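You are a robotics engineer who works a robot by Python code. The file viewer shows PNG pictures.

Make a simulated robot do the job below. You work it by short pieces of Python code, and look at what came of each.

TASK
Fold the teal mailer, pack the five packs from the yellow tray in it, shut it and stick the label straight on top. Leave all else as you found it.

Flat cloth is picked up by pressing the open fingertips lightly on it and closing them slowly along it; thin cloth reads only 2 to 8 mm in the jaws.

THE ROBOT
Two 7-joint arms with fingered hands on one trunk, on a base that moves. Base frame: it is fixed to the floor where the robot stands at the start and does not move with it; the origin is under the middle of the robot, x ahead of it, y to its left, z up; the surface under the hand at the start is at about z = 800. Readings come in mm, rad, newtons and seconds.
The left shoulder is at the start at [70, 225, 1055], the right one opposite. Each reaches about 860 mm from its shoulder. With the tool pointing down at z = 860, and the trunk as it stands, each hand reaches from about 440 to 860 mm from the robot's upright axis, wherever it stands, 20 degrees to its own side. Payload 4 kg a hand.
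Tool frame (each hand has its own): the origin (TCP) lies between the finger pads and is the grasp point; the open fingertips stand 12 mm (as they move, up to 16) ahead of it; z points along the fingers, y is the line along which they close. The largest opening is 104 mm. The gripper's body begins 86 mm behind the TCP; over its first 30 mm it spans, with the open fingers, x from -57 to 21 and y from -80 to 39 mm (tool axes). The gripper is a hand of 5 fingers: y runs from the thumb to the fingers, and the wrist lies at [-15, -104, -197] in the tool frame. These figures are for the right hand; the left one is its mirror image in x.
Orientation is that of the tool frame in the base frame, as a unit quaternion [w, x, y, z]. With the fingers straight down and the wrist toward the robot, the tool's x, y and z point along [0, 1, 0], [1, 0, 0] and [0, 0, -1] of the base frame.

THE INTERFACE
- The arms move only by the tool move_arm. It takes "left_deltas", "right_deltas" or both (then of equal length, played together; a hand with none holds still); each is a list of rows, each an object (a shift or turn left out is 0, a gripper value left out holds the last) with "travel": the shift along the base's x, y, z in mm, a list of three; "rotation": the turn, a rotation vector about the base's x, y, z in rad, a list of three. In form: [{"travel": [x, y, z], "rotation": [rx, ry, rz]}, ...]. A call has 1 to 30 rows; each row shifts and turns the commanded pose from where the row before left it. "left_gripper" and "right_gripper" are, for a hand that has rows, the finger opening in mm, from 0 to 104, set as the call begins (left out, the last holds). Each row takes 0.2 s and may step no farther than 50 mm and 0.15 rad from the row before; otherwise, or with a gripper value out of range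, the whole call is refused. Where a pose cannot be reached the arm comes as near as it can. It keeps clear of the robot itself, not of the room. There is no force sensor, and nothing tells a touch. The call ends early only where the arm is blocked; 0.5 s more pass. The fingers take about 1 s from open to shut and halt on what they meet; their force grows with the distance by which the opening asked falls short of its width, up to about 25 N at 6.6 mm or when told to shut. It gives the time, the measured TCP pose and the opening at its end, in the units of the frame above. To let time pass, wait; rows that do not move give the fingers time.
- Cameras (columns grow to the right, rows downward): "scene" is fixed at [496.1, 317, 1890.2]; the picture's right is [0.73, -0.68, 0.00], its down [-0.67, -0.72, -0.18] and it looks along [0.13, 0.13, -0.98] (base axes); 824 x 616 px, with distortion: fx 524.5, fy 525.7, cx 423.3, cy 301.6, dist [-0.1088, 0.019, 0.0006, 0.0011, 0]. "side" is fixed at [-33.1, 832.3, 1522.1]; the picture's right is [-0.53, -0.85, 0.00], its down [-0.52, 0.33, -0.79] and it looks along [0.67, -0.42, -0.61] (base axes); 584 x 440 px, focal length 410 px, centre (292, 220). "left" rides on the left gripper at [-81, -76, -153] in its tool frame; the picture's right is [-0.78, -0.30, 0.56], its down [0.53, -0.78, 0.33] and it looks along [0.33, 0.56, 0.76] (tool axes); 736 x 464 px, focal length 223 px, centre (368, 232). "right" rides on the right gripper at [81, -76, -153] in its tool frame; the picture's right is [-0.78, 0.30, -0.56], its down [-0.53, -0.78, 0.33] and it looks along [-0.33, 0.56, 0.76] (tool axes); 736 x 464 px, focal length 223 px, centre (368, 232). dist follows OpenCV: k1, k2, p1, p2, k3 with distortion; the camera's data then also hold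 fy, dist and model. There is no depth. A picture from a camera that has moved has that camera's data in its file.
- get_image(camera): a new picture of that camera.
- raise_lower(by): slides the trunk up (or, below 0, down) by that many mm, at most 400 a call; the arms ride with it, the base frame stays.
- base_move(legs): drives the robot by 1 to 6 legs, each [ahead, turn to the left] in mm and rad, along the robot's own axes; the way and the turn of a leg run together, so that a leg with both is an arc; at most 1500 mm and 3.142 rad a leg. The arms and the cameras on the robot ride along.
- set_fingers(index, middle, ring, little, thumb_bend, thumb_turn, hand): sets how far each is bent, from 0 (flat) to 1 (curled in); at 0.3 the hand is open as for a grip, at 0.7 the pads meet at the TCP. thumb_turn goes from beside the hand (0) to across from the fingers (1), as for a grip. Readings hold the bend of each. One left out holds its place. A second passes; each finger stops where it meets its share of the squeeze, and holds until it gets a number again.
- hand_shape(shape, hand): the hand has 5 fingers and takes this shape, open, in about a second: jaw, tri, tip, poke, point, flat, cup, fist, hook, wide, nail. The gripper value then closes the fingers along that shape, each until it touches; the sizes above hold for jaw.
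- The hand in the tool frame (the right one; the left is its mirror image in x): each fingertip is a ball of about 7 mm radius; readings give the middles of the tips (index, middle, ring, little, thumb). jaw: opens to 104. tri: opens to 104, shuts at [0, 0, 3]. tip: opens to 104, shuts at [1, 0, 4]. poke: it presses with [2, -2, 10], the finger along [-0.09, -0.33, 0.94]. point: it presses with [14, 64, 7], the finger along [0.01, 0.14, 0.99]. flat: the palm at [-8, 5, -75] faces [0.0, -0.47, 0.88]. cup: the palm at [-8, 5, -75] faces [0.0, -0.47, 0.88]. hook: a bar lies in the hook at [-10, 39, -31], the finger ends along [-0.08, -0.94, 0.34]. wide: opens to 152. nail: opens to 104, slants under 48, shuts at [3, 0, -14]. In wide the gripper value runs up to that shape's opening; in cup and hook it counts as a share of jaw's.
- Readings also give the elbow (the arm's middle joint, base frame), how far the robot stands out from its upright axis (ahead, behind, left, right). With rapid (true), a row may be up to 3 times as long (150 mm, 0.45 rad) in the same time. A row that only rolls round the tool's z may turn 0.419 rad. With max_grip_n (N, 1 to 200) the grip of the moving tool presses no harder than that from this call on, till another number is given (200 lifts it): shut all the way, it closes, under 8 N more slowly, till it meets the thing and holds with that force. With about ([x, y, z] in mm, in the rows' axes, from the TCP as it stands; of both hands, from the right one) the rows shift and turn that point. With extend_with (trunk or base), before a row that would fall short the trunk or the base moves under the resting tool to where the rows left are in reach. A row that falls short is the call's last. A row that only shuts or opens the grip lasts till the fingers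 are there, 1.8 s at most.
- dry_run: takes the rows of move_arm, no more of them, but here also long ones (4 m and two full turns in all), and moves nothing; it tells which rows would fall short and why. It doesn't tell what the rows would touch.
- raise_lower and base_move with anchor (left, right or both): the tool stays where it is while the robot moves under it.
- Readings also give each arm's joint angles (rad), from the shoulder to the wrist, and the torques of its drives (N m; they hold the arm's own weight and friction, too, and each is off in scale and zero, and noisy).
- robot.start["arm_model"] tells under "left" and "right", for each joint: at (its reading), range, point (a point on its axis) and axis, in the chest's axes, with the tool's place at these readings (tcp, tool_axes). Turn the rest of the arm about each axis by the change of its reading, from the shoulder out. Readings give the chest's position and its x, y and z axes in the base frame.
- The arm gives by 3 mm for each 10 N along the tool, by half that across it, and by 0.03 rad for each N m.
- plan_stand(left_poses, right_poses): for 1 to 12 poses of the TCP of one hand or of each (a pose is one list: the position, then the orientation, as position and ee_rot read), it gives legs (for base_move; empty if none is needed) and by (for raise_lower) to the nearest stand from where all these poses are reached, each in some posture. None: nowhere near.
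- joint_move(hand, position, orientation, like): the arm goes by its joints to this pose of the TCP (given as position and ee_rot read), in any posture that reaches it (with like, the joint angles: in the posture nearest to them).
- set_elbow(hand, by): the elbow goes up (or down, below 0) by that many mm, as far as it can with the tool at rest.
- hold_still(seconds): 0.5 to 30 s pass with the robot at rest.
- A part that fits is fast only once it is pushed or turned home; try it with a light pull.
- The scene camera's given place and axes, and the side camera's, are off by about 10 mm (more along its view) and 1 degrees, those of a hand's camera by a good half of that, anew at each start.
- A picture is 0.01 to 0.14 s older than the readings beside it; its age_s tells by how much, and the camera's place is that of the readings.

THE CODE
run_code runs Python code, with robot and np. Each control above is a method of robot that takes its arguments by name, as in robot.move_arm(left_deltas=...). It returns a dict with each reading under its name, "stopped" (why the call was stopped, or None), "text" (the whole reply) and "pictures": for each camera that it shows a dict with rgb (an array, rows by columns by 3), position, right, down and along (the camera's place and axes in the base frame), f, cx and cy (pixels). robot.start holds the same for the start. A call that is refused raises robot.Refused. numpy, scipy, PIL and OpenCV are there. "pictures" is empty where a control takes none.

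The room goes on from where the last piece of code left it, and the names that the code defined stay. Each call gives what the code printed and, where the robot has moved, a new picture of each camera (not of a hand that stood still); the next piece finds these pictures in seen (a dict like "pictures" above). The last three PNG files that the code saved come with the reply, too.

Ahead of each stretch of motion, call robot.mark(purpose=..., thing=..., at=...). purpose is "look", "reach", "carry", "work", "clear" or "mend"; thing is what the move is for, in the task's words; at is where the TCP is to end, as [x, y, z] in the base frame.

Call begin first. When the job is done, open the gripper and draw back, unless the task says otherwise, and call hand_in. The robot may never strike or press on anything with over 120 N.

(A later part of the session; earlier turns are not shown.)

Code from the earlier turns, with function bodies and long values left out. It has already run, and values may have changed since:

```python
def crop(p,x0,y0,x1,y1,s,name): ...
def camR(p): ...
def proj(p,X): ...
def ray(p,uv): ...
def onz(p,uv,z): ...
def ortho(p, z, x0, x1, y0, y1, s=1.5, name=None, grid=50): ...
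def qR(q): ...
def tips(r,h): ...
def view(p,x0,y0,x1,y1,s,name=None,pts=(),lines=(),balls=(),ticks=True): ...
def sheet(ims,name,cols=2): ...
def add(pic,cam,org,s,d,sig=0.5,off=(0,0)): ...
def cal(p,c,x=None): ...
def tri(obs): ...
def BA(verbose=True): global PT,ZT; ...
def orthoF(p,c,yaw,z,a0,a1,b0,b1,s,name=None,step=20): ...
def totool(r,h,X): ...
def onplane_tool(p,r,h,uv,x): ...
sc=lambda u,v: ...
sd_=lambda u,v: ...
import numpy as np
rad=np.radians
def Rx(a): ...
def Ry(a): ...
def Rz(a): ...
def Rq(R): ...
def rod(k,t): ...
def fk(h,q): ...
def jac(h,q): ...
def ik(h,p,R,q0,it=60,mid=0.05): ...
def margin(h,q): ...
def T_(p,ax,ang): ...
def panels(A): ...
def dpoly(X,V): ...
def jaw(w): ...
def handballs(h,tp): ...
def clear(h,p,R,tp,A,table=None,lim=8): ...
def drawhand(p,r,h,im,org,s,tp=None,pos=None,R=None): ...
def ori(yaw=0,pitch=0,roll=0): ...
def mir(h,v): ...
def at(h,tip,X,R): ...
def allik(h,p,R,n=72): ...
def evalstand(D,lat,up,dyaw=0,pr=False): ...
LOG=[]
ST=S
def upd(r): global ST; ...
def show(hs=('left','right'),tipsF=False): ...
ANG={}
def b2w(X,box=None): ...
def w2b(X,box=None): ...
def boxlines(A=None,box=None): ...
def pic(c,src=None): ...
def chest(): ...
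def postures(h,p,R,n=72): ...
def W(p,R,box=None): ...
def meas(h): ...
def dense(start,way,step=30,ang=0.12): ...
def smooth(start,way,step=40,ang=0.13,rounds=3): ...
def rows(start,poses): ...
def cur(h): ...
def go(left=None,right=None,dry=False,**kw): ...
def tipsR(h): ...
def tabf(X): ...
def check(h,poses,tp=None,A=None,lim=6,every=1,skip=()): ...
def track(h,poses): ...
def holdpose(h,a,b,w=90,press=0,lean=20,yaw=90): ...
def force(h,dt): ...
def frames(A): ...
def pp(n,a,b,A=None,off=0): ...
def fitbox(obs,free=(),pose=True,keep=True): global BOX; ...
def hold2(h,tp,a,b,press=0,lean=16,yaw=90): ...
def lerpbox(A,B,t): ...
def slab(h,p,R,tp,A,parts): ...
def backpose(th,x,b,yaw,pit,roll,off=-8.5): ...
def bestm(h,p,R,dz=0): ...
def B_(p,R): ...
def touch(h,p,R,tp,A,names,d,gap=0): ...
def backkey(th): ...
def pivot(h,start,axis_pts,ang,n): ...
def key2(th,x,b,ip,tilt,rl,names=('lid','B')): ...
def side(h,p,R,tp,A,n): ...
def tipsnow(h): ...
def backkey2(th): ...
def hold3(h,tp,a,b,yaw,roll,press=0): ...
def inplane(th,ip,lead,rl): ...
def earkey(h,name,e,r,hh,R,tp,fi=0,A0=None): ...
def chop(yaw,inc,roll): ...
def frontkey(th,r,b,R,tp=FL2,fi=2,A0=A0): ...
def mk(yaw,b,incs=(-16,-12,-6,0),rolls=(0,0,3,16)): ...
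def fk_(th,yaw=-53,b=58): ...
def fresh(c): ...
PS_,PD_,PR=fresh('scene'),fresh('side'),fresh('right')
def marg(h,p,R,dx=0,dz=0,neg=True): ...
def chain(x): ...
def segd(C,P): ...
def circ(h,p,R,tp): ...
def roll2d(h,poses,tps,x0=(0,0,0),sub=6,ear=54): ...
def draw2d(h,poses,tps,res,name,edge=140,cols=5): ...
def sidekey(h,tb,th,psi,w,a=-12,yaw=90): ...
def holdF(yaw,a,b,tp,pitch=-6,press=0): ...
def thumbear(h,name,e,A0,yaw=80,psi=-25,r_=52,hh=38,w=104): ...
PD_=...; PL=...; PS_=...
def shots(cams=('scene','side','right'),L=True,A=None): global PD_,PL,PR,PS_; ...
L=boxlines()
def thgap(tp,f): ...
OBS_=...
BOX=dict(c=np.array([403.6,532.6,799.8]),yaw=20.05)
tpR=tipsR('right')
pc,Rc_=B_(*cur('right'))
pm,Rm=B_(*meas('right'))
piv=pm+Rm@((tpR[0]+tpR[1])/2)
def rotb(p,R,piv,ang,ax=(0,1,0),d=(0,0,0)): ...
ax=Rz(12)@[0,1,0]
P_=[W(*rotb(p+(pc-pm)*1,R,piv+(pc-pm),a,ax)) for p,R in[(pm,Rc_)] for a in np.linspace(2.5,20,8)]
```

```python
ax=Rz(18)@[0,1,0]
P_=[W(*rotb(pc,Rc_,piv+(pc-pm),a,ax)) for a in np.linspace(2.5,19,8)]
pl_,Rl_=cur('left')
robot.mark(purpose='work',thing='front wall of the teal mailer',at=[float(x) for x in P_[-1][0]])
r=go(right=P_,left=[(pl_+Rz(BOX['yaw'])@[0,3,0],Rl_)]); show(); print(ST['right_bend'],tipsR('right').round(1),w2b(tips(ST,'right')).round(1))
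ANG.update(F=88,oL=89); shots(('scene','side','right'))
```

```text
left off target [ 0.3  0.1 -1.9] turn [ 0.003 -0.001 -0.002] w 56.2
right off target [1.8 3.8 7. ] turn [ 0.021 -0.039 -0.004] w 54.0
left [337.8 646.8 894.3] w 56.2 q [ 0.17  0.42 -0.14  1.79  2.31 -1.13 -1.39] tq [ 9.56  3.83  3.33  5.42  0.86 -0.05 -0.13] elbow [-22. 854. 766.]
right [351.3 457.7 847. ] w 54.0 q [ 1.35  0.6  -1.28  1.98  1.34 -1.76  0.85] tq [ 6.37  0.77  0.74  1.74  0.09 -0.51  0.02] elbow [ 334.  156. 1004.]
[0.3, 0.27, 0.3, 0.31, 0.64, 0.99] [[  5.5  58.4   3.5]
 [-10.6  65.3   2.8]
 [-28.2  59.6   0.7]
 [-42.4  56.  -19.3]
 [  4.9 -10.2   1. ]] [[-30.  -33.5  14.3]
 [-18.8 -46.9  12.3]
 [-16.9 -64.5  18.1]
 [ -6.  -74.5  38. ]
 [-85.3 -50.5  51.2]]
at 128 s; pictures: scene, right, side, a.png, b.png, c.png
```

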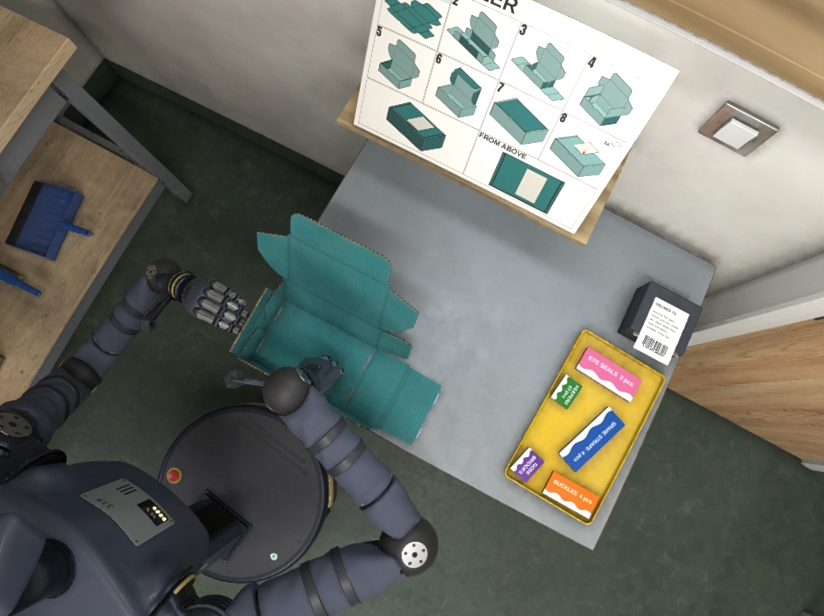

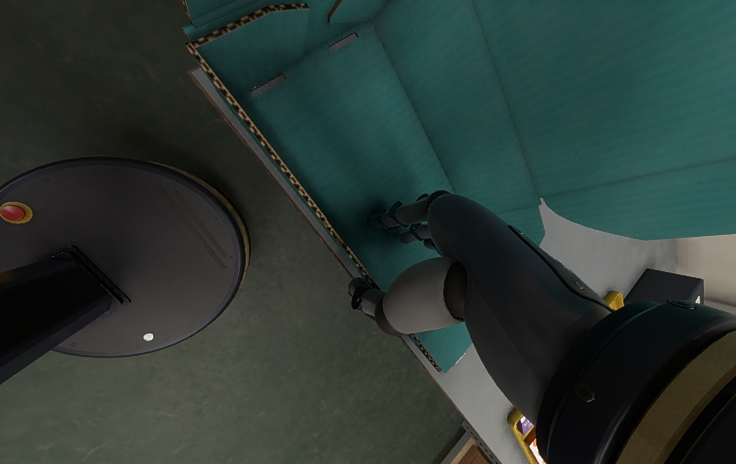

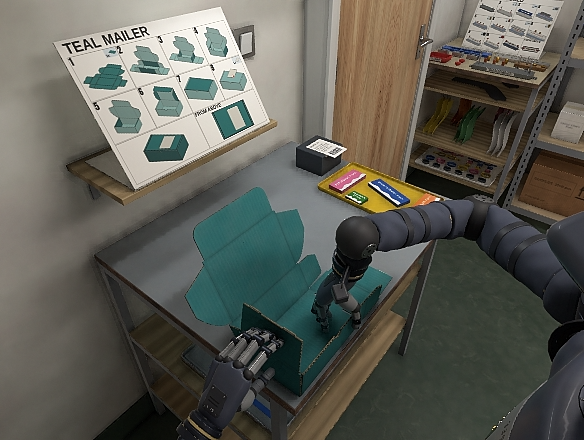

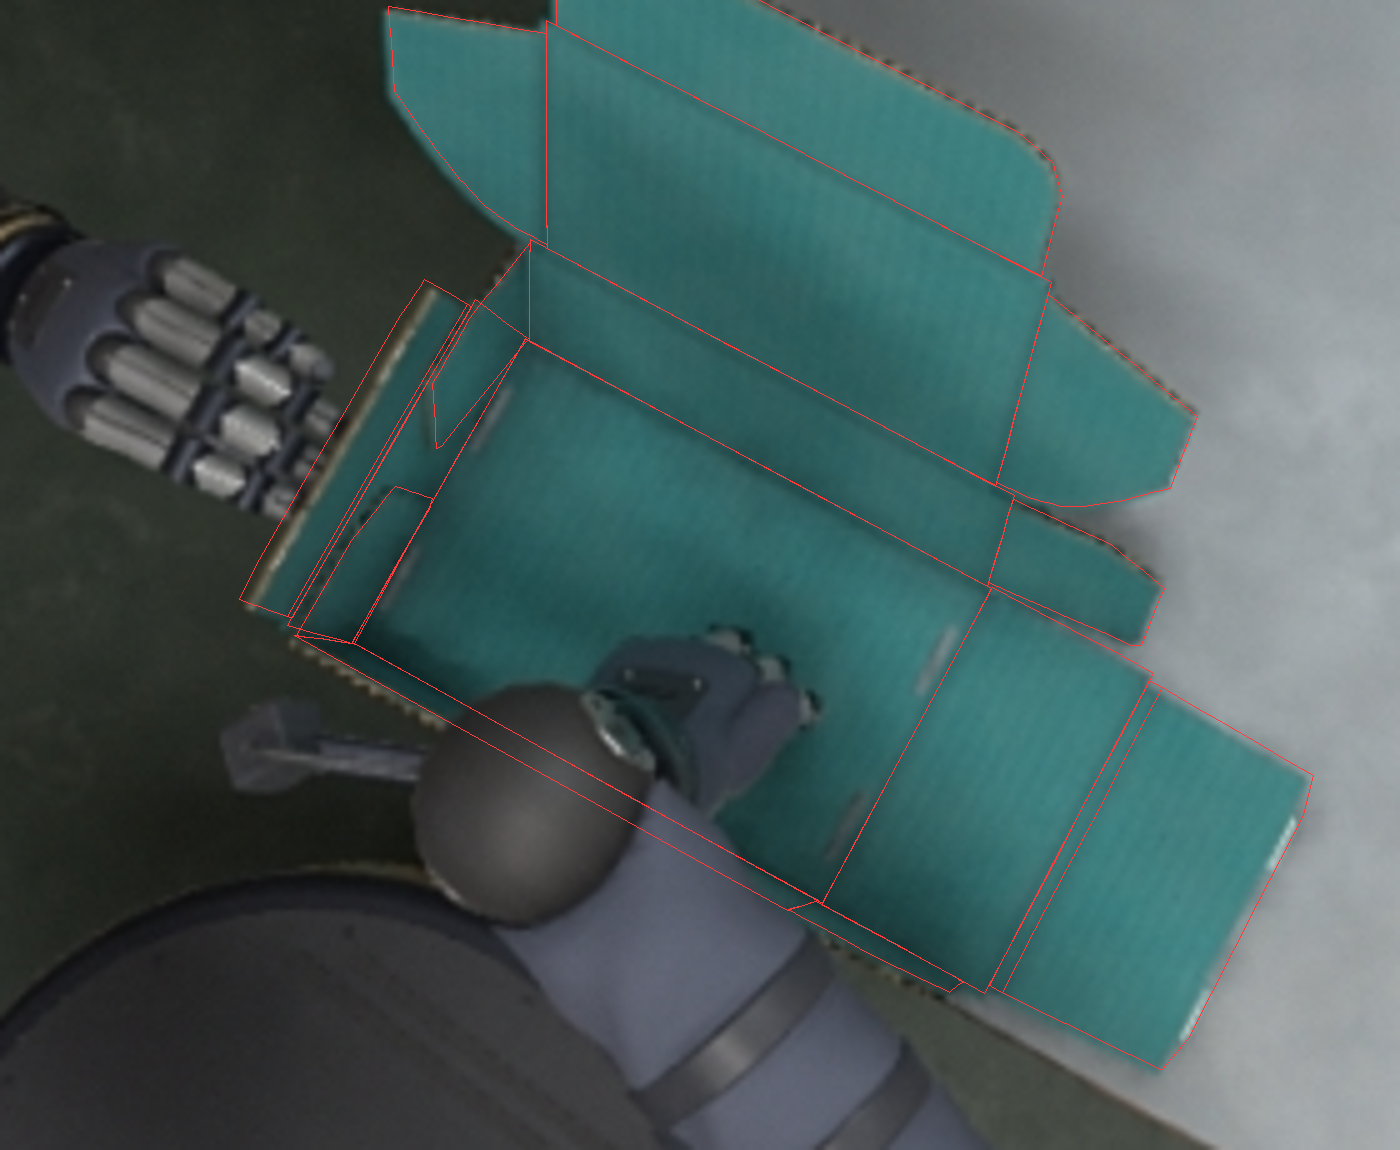

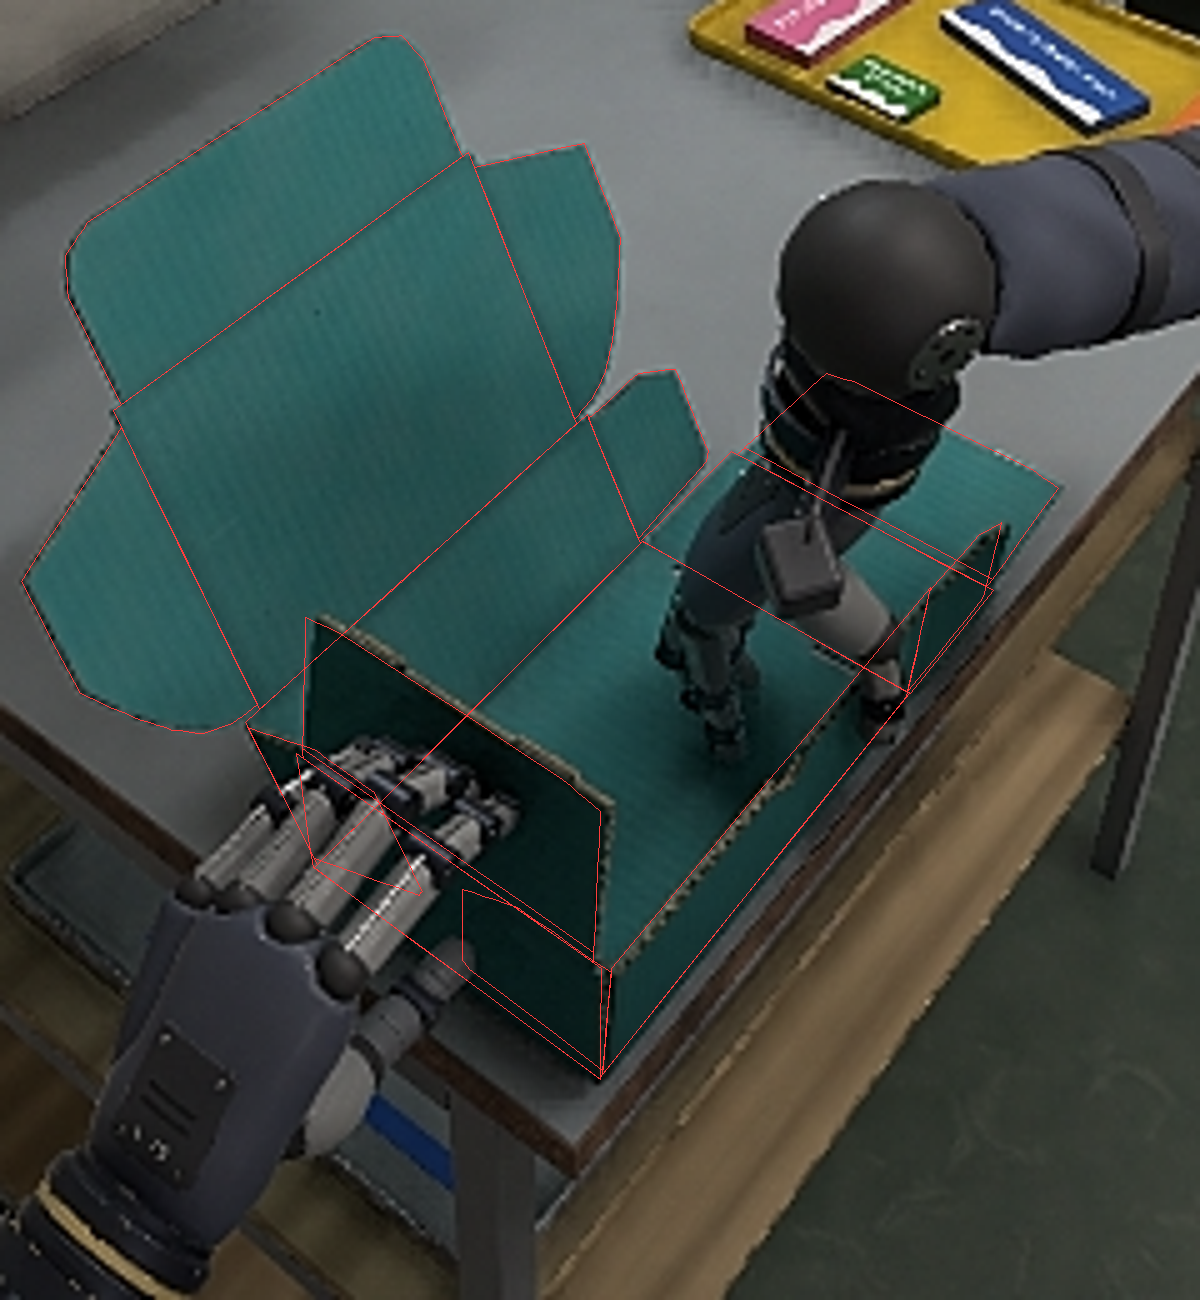

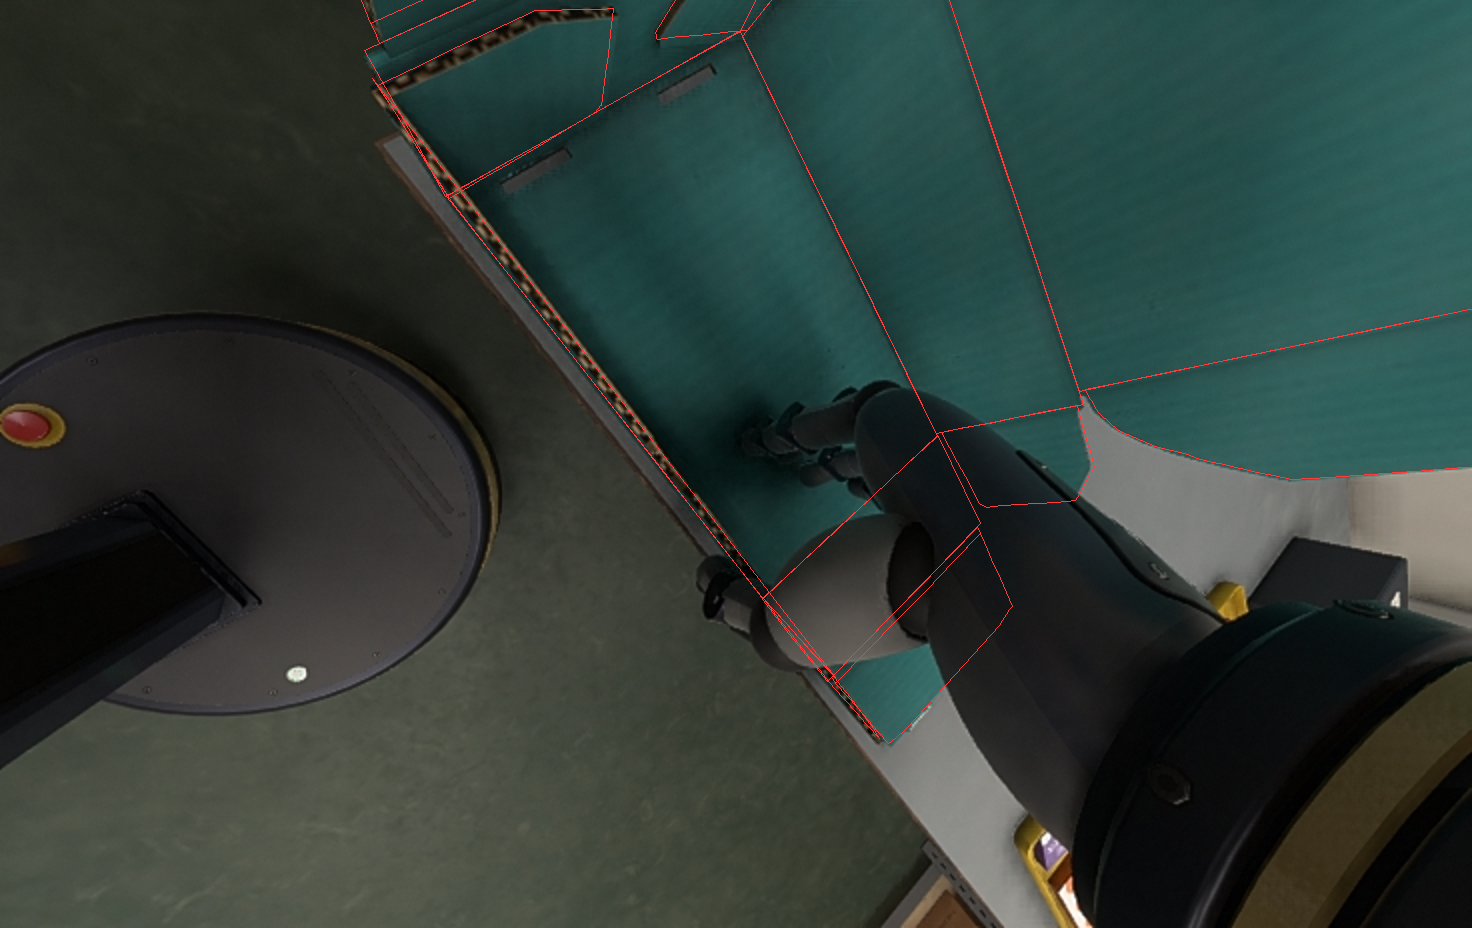

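```python
ANG.update(F=87,oL=89.5,sL=3,iL=3)
def cupkey(T,phi,tau,w=104,tip=4,h='left'):
    s=1 if h=='left' else -1; u=np.array([np.sin(rad(phi)),0,np.cos(rad(phi))]); b=np.array([0,s,0.])
    y=np.cos(rad(tau))*u+np.sin(rad(tau))*b; z=-np.cos(rad(tau))*b+np.sin(rad(tau))*u
    return at(h,jaw(w)[tip],T,np.c_[np.cross(y,z),y,z])
p0,Ra=B_(*cur('left')); print((p0+Ra@mir('left',jaw(104)[4])).round(),(p0+Ra@mir('left',jaw(56)[4])).round())
NK=[cupkey((-18,123,52),5,6),cupkey((0,122.5,60),25,26),cupkey((30,122.5,64),50,36),cupkey((55,122.5,66),68,30),cupkey((58,122.5,66),71,12),cupkey((50,122.5,66),71,1)]
path=dense(cur('left'),[W(*k) for k in NK],step=30,ang=.13)
print(len(path)); check('left',path,jaw(104),ANG,lim=10); track('left',path)
for k in NK: print((k[0]+np.array([mir('left',t) for t in jaw(104)])@k[1].T).round().tolist())
for Bv in(64,75,88,90):
    A={**ANG,'B':Bv}; p=touch('left',NK[-1][0]+[-45,0,0],NK[-1][1],jaw(104),A,('dL','lid','B'),(-1,0,0)); print(Bv,(p-NK[-1][0]).round(1),clear('left',p,NK[-1][1],jaw(104),A,tabf,6))
pull=dense(path[-1],[W(NK[-1][0]+[-75,0,0],NK[-1][1])],step=10)
go(left=path+pull,dry=True)
```

```text
[-23. 143.  38.] [-23. 137.  61.]
19
0 [(5.2, 'f1', 'iL'), (6.3, 'f0', 'iL'), (9.3, 'f2', 'iL')]
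1 [(9.4, 'th', 'oL')]
2 [(2.6, 'th', 'oL'), (5.0, 'th', 'eFL')]
3 [(2.3, 'th', 'oL'), (4.7, 'th', 'eFL')]
4 [(2.0, 'th', 'oL'), (4.5, 'th', 'eFL')]
5 [(1.9, 'th', 'oL'), (4.6, 'th', 'eFL')]
6 [(2.0, 'th', 'oL'), (6.6, 'th', 'eFL')]
7 [(1.9, 'th', 'oL')]
8 [(1.9, 'th', 'oL'), (8.8, 'th', 'eBL'), (9.8, 'th', 'sL')]
9 [(1.9, 'th', 'oL'), (5.3, 'th', 'eBL'), (8.8, 'th', 'sL')]
10 [(1.9, 'th', 'oL'), (4.5, 'th', 'eBL'), (7.5, 'th', 'sL')]
11 [(1.9, 'th', 'oL'), (4.5, 'th', 'eBL'), (7.3, 'th', 'sL')]
12 [(1.9, 'th', 'oL'), (4.5, 'th', 'eBL'), (6.8, 'th', 'sL')]
13 [(1.9, 'th', 'oL'), (4.5, 'th', 'eBL'), (6.0, 'th', 'sL')]
14 [(1.7, 'th', 'oL'), (4.2, 'th', 'eBL'), (6.0, 'th', 'sL')]
15 [(1.7, 'th', 'oL'), (4.3, 'th', 'eBL'), (6.0, 'th', 'sL')]
16 [(1.9, 'th', 'oL'), (4.5, 'th', 'eBL'), (6.0, 'th', 'sL')]
17 [(1.9, 'th', 'oL'), (4.5, 'th', 'eBL'), (6.1, 'th', 'sL')]
18 [(1.9, 'th', 'oL'), (4.5, 'th', 'eBL'), (6.0, 'th', 'sL')]
left end q [ 0.28  0.51 -0.35  1.71  2.15 -0.4  -0.18] least margin 0.16 elbow [ -1. 880. 785.]
[[-14.0, 134.0, 171.0], [3.0, 133.0, 169.0], [20.0, 138.0, 168.0], [35.0, 156.0, 162.0], [-18.0, 123.0, 52.0]]
[[40.0, 174.0, 160.0], [56.0, 173.0, 153.0], [71.0, 177.0, 145.0], [80.0, 193.0, 129.0], [0.0, 122.0, 60.0]]
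[[100.0, 192.0, 131.0], [112.0, 191.0, 118.0], [121.0, 195.0, 104.0], [121.0, 208.0, 84.0], [30.0, 122.0, 64.0]]
[[149.0, 181.0, 110.0], [156.0, 180.0, 95.0], [161.0, 184.0, 79.0], [155.0, 199.0, 60.0], [55.0, 122.0, 66.0]]
[[166.0, 146.0, 110.0], [172.0, 145.0, 94.0], [178.0, 149.0, 78.0], [176.0, 167.0, 61.0], [58.0, 122.0, 66.0]]
[[161.0, 124.0, 110.0], [166.0, 123.0, 94.0], [173.0, 127.0, 79.0], [174.0, 146.0, 63.0], [50.0, 122.0, 66.0]]
64 [-24.   0.   0.] [(0.0, 'f0', 'dL'), (1.9, 'th', 'oL'), (4.7, 'th', 'eBL')]
75 [-50.3   0.    0. ] [(0.0, 'f0', 'dL'), (1.9, 'th', 'oL')]
88 [-76.2   0.    0. ] [(0.0, 'f0', 'dL'), (1.9, 'th', 'oL'), (4.5, 'th', 'eFL')]
90 [-80.   0.   0.] [(0.0, 'f0', 'dL'), (1.9, 'th', 'oL'), (4.5, 'th', 'eFL')]
every row is in reach
left fingertips at the last pose, as now bent (base frame): [[421.0, 669.0, 902.0], [426.0, 671.0, 886.0], [431.0, 677.0, 871.0], [433.0, 690.0, 857.0], [360.0, 646.0, 874.0]]
at 128 s; pictures: scene, side
```

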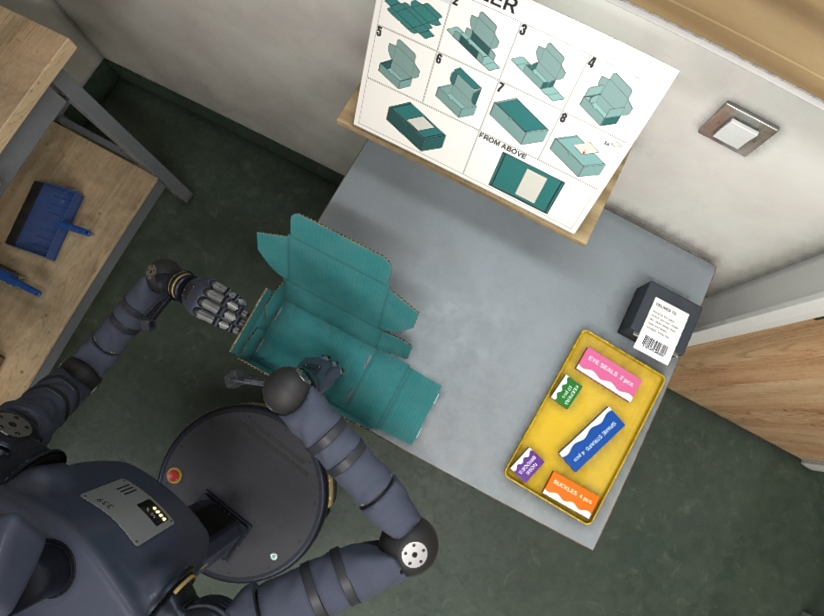

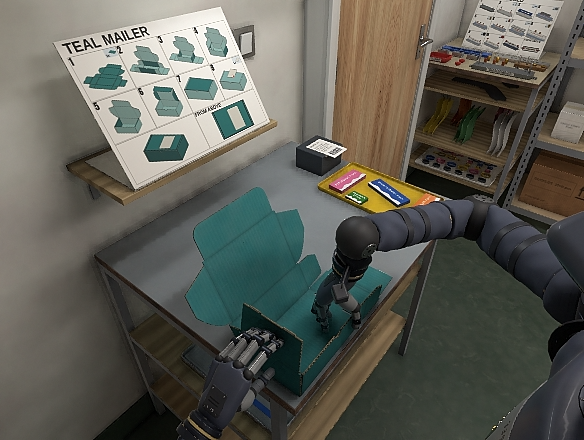

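```python
NK=[cupkey((-18,124.5,52),5,6),cupkey((0,123.5,60),25,24),cupkey((28,123.5,64),50,33),cupkey((50,123.5,66),67,27),cupkey((52,123.5,66),71,11),cupkey((40,123.5,66),71,0)]
path=dense(cur('left'),[W(*k) for k in NK],step=32,ang=.14)
check('left',path,jaw(104),ANG,lim=10,skip=[('th',n) for n in('oL','sL','eBL','eFL','iL')])
pull=dense(path[-1],[W(NK[-1][0]+[-67,0,0],NK[-1][1])],step=9)
print(len(path),len(pull))
robot.mark(purpose='work',thing='back wall of the teal mailer',at=[float(x) for x in pull[-1][0]])
r=go(left=path+pull,left_gripper=104); show(); print(w2b(tips(ST,'left')).round(1))
ANG.update(B=88); shots(('scene','side','right'))
```

```text
0 [(5.7, 'f1', 'iL'), (6.8, 'f0', 'iL'), (9.7, 'f2', 'iL')]
12 [(7.8, 'f0', 'dL')]
18 [(9.6, 'f0', 'dL')]
19 8
left off target [-0.3  0.5 -1.2] turn [-0.002 -0.005 -0.006] w 90.8
left [388.2 661.2 884.1] w 90.8 q [ 0.11  0.66 -0.42  1.96  2.42 -0.25 -0.42] tq [ 8.75  5.15  4.51  5.92  0.15 -0.72 -0.14] elbow [-58. 912. 802.]
right [352.2 458.7 846. ] w 54.1 q [ 1.34  0.6  -1.29  1.98  1.33 -1.76  0.85] tq [ 6.41  0.98  0.21  2.1   0.13 -0.46  0.06] elbow [ 337.  160. 1005.]
[[ 78.9 121.8 107.7]
 [ 89.4 121.3  92.9]
 [ 94.6 126.3  77.6]
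 [ 97.8 145.   62.2]
 [-22.9 125.   67.9]]
at 135 s; pictures: scene, left, side, a.png, b.png, c.png
```

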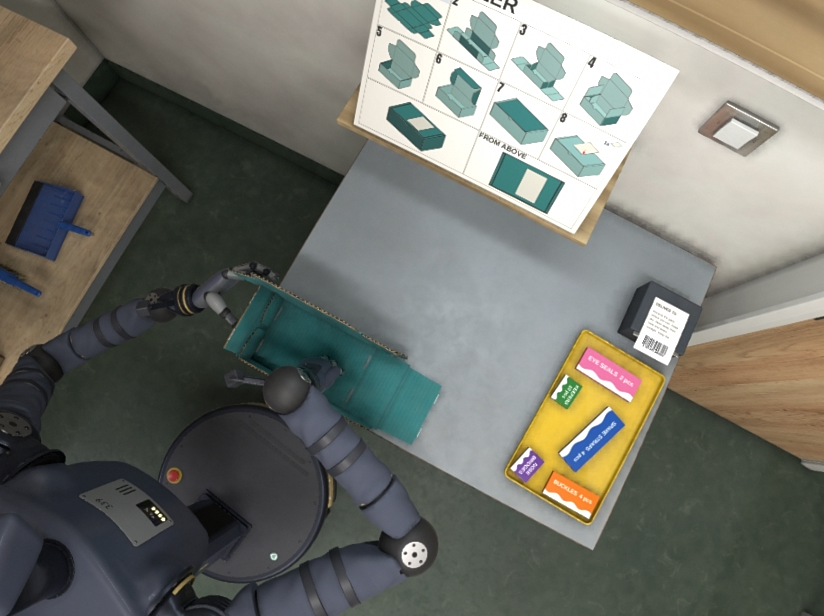

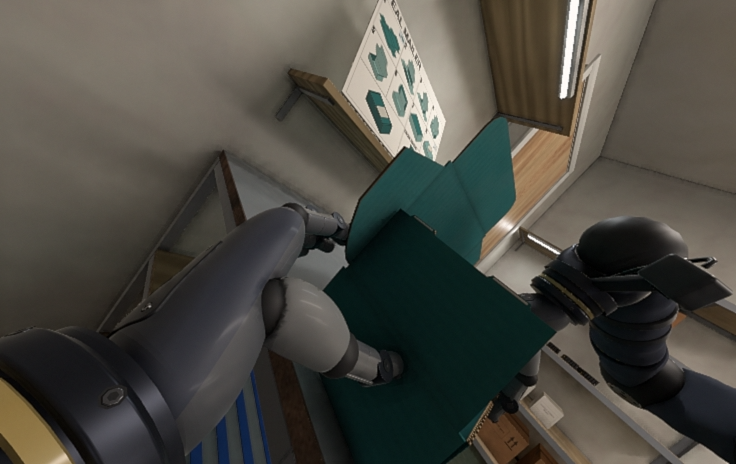

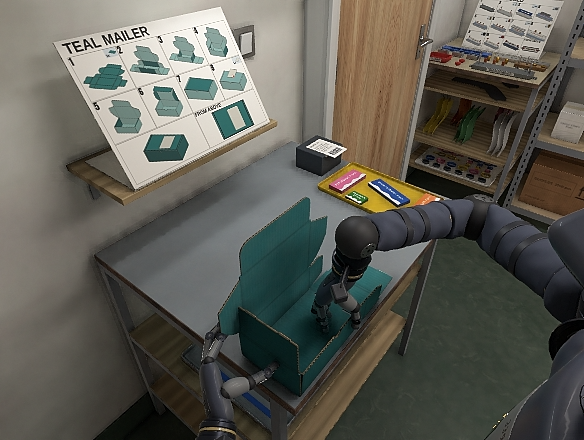

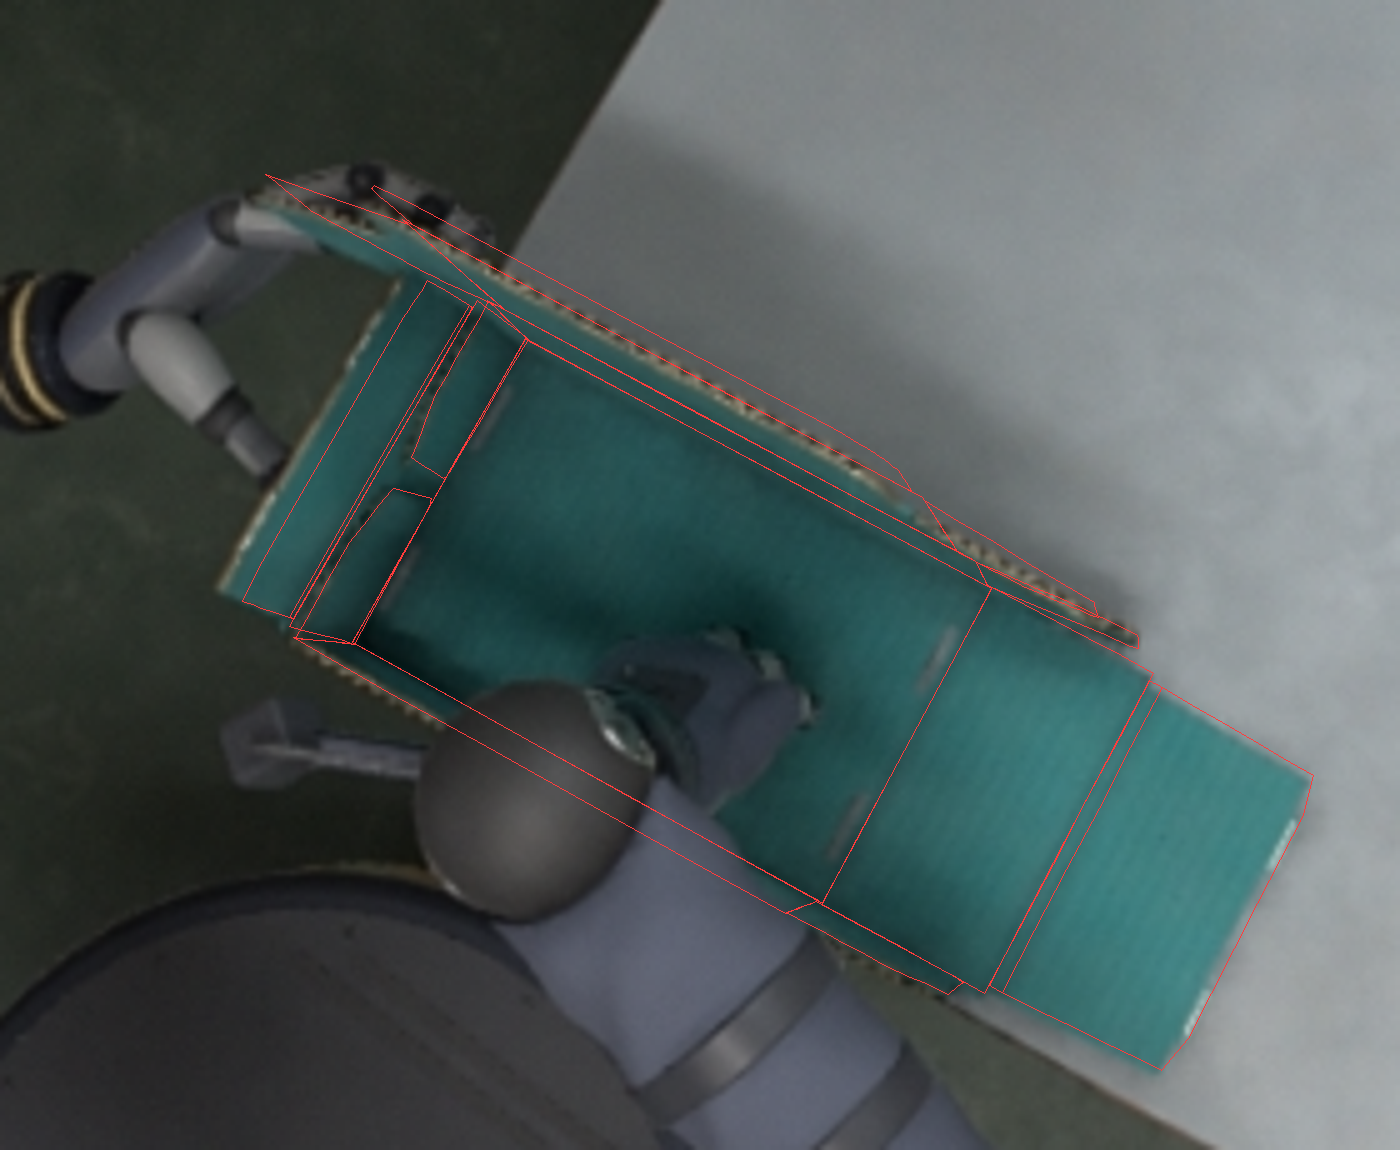

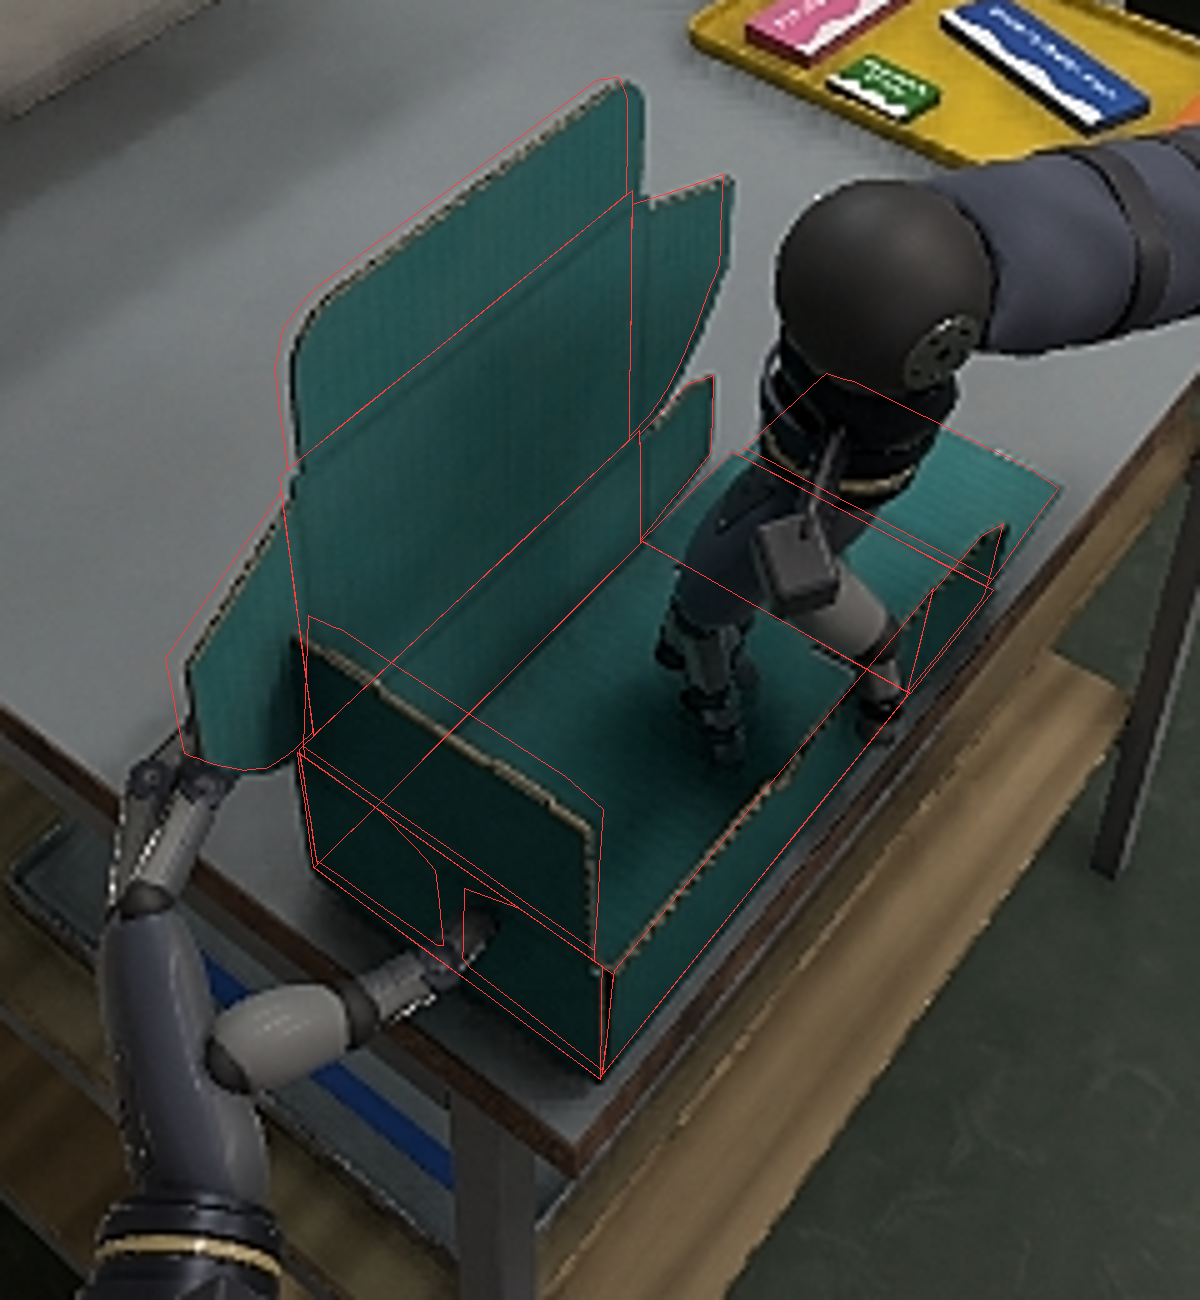

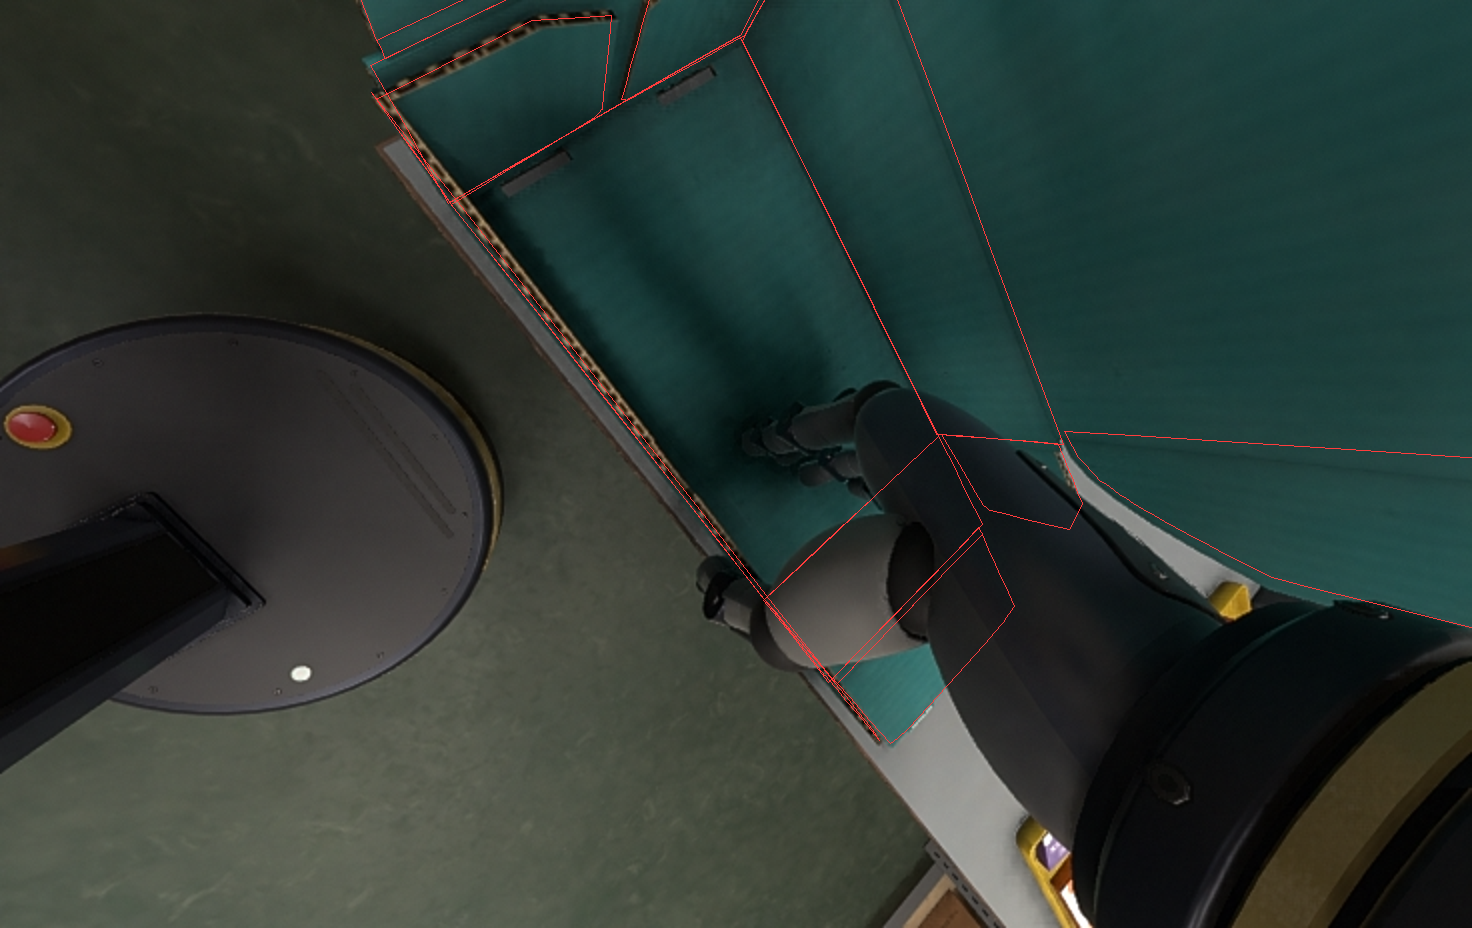

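```python
r=upd(robot.hold_still(seconds=20)); print(tipsR('left').round())
P_=dense(cur('left'),[W(*cupkey((-14,123.5,65),70,8)),W(*cupkey((-2,123.5,63),66,22))],step=9,ang=.06)
robot.mark(purpose='clear',thing='back wall of the teal mailer',at=[float(x) for x in P_[-1][0]])
r=go(left=P_); show(); print(w2b(tips(ST,'left')).round(1))
ANG.update(B=82); shots(('scene','side','right'))
```

```text
[[  5.  50.   6.]
 [-12.  59.   4.]
 [-28.  59.  -1.]
 [-43.  57. -19.]
 [  2. -55.   1.]]
left off target [0.5 1.4 0.5] turn [-0.001  0.002 -0.004] w 92.4
left [398.6 689.4 885.6] w 92.4 q [-0.11  0.24 -0.16  1.98  2.31 -0.22 -0.68] tq [ 7.01  2.11  1.58  6.67 -0.03 -0.63 -0.17] elbow [-94. 779. 743.]
right [352.2 458.7 846.1] w 54.1 q [ 1.34  0.6  -1.29  1.98  1.33 -1.76  0.85] tq [ 6.37  1.4   0.32  2.24  0.16 -0.46  0.06] elbow [ 337.  160. 1005.]
[[ 93.6 165.7 112.3]
 [105.6 166.8  98.1]
 [110.3 171.4  82.6]
 [108.4 188.1  64.8]
 [  3.3 126.5  65.6]]
at 160 s; pictures: scene, left, side, a.png, b.png, c.png
```

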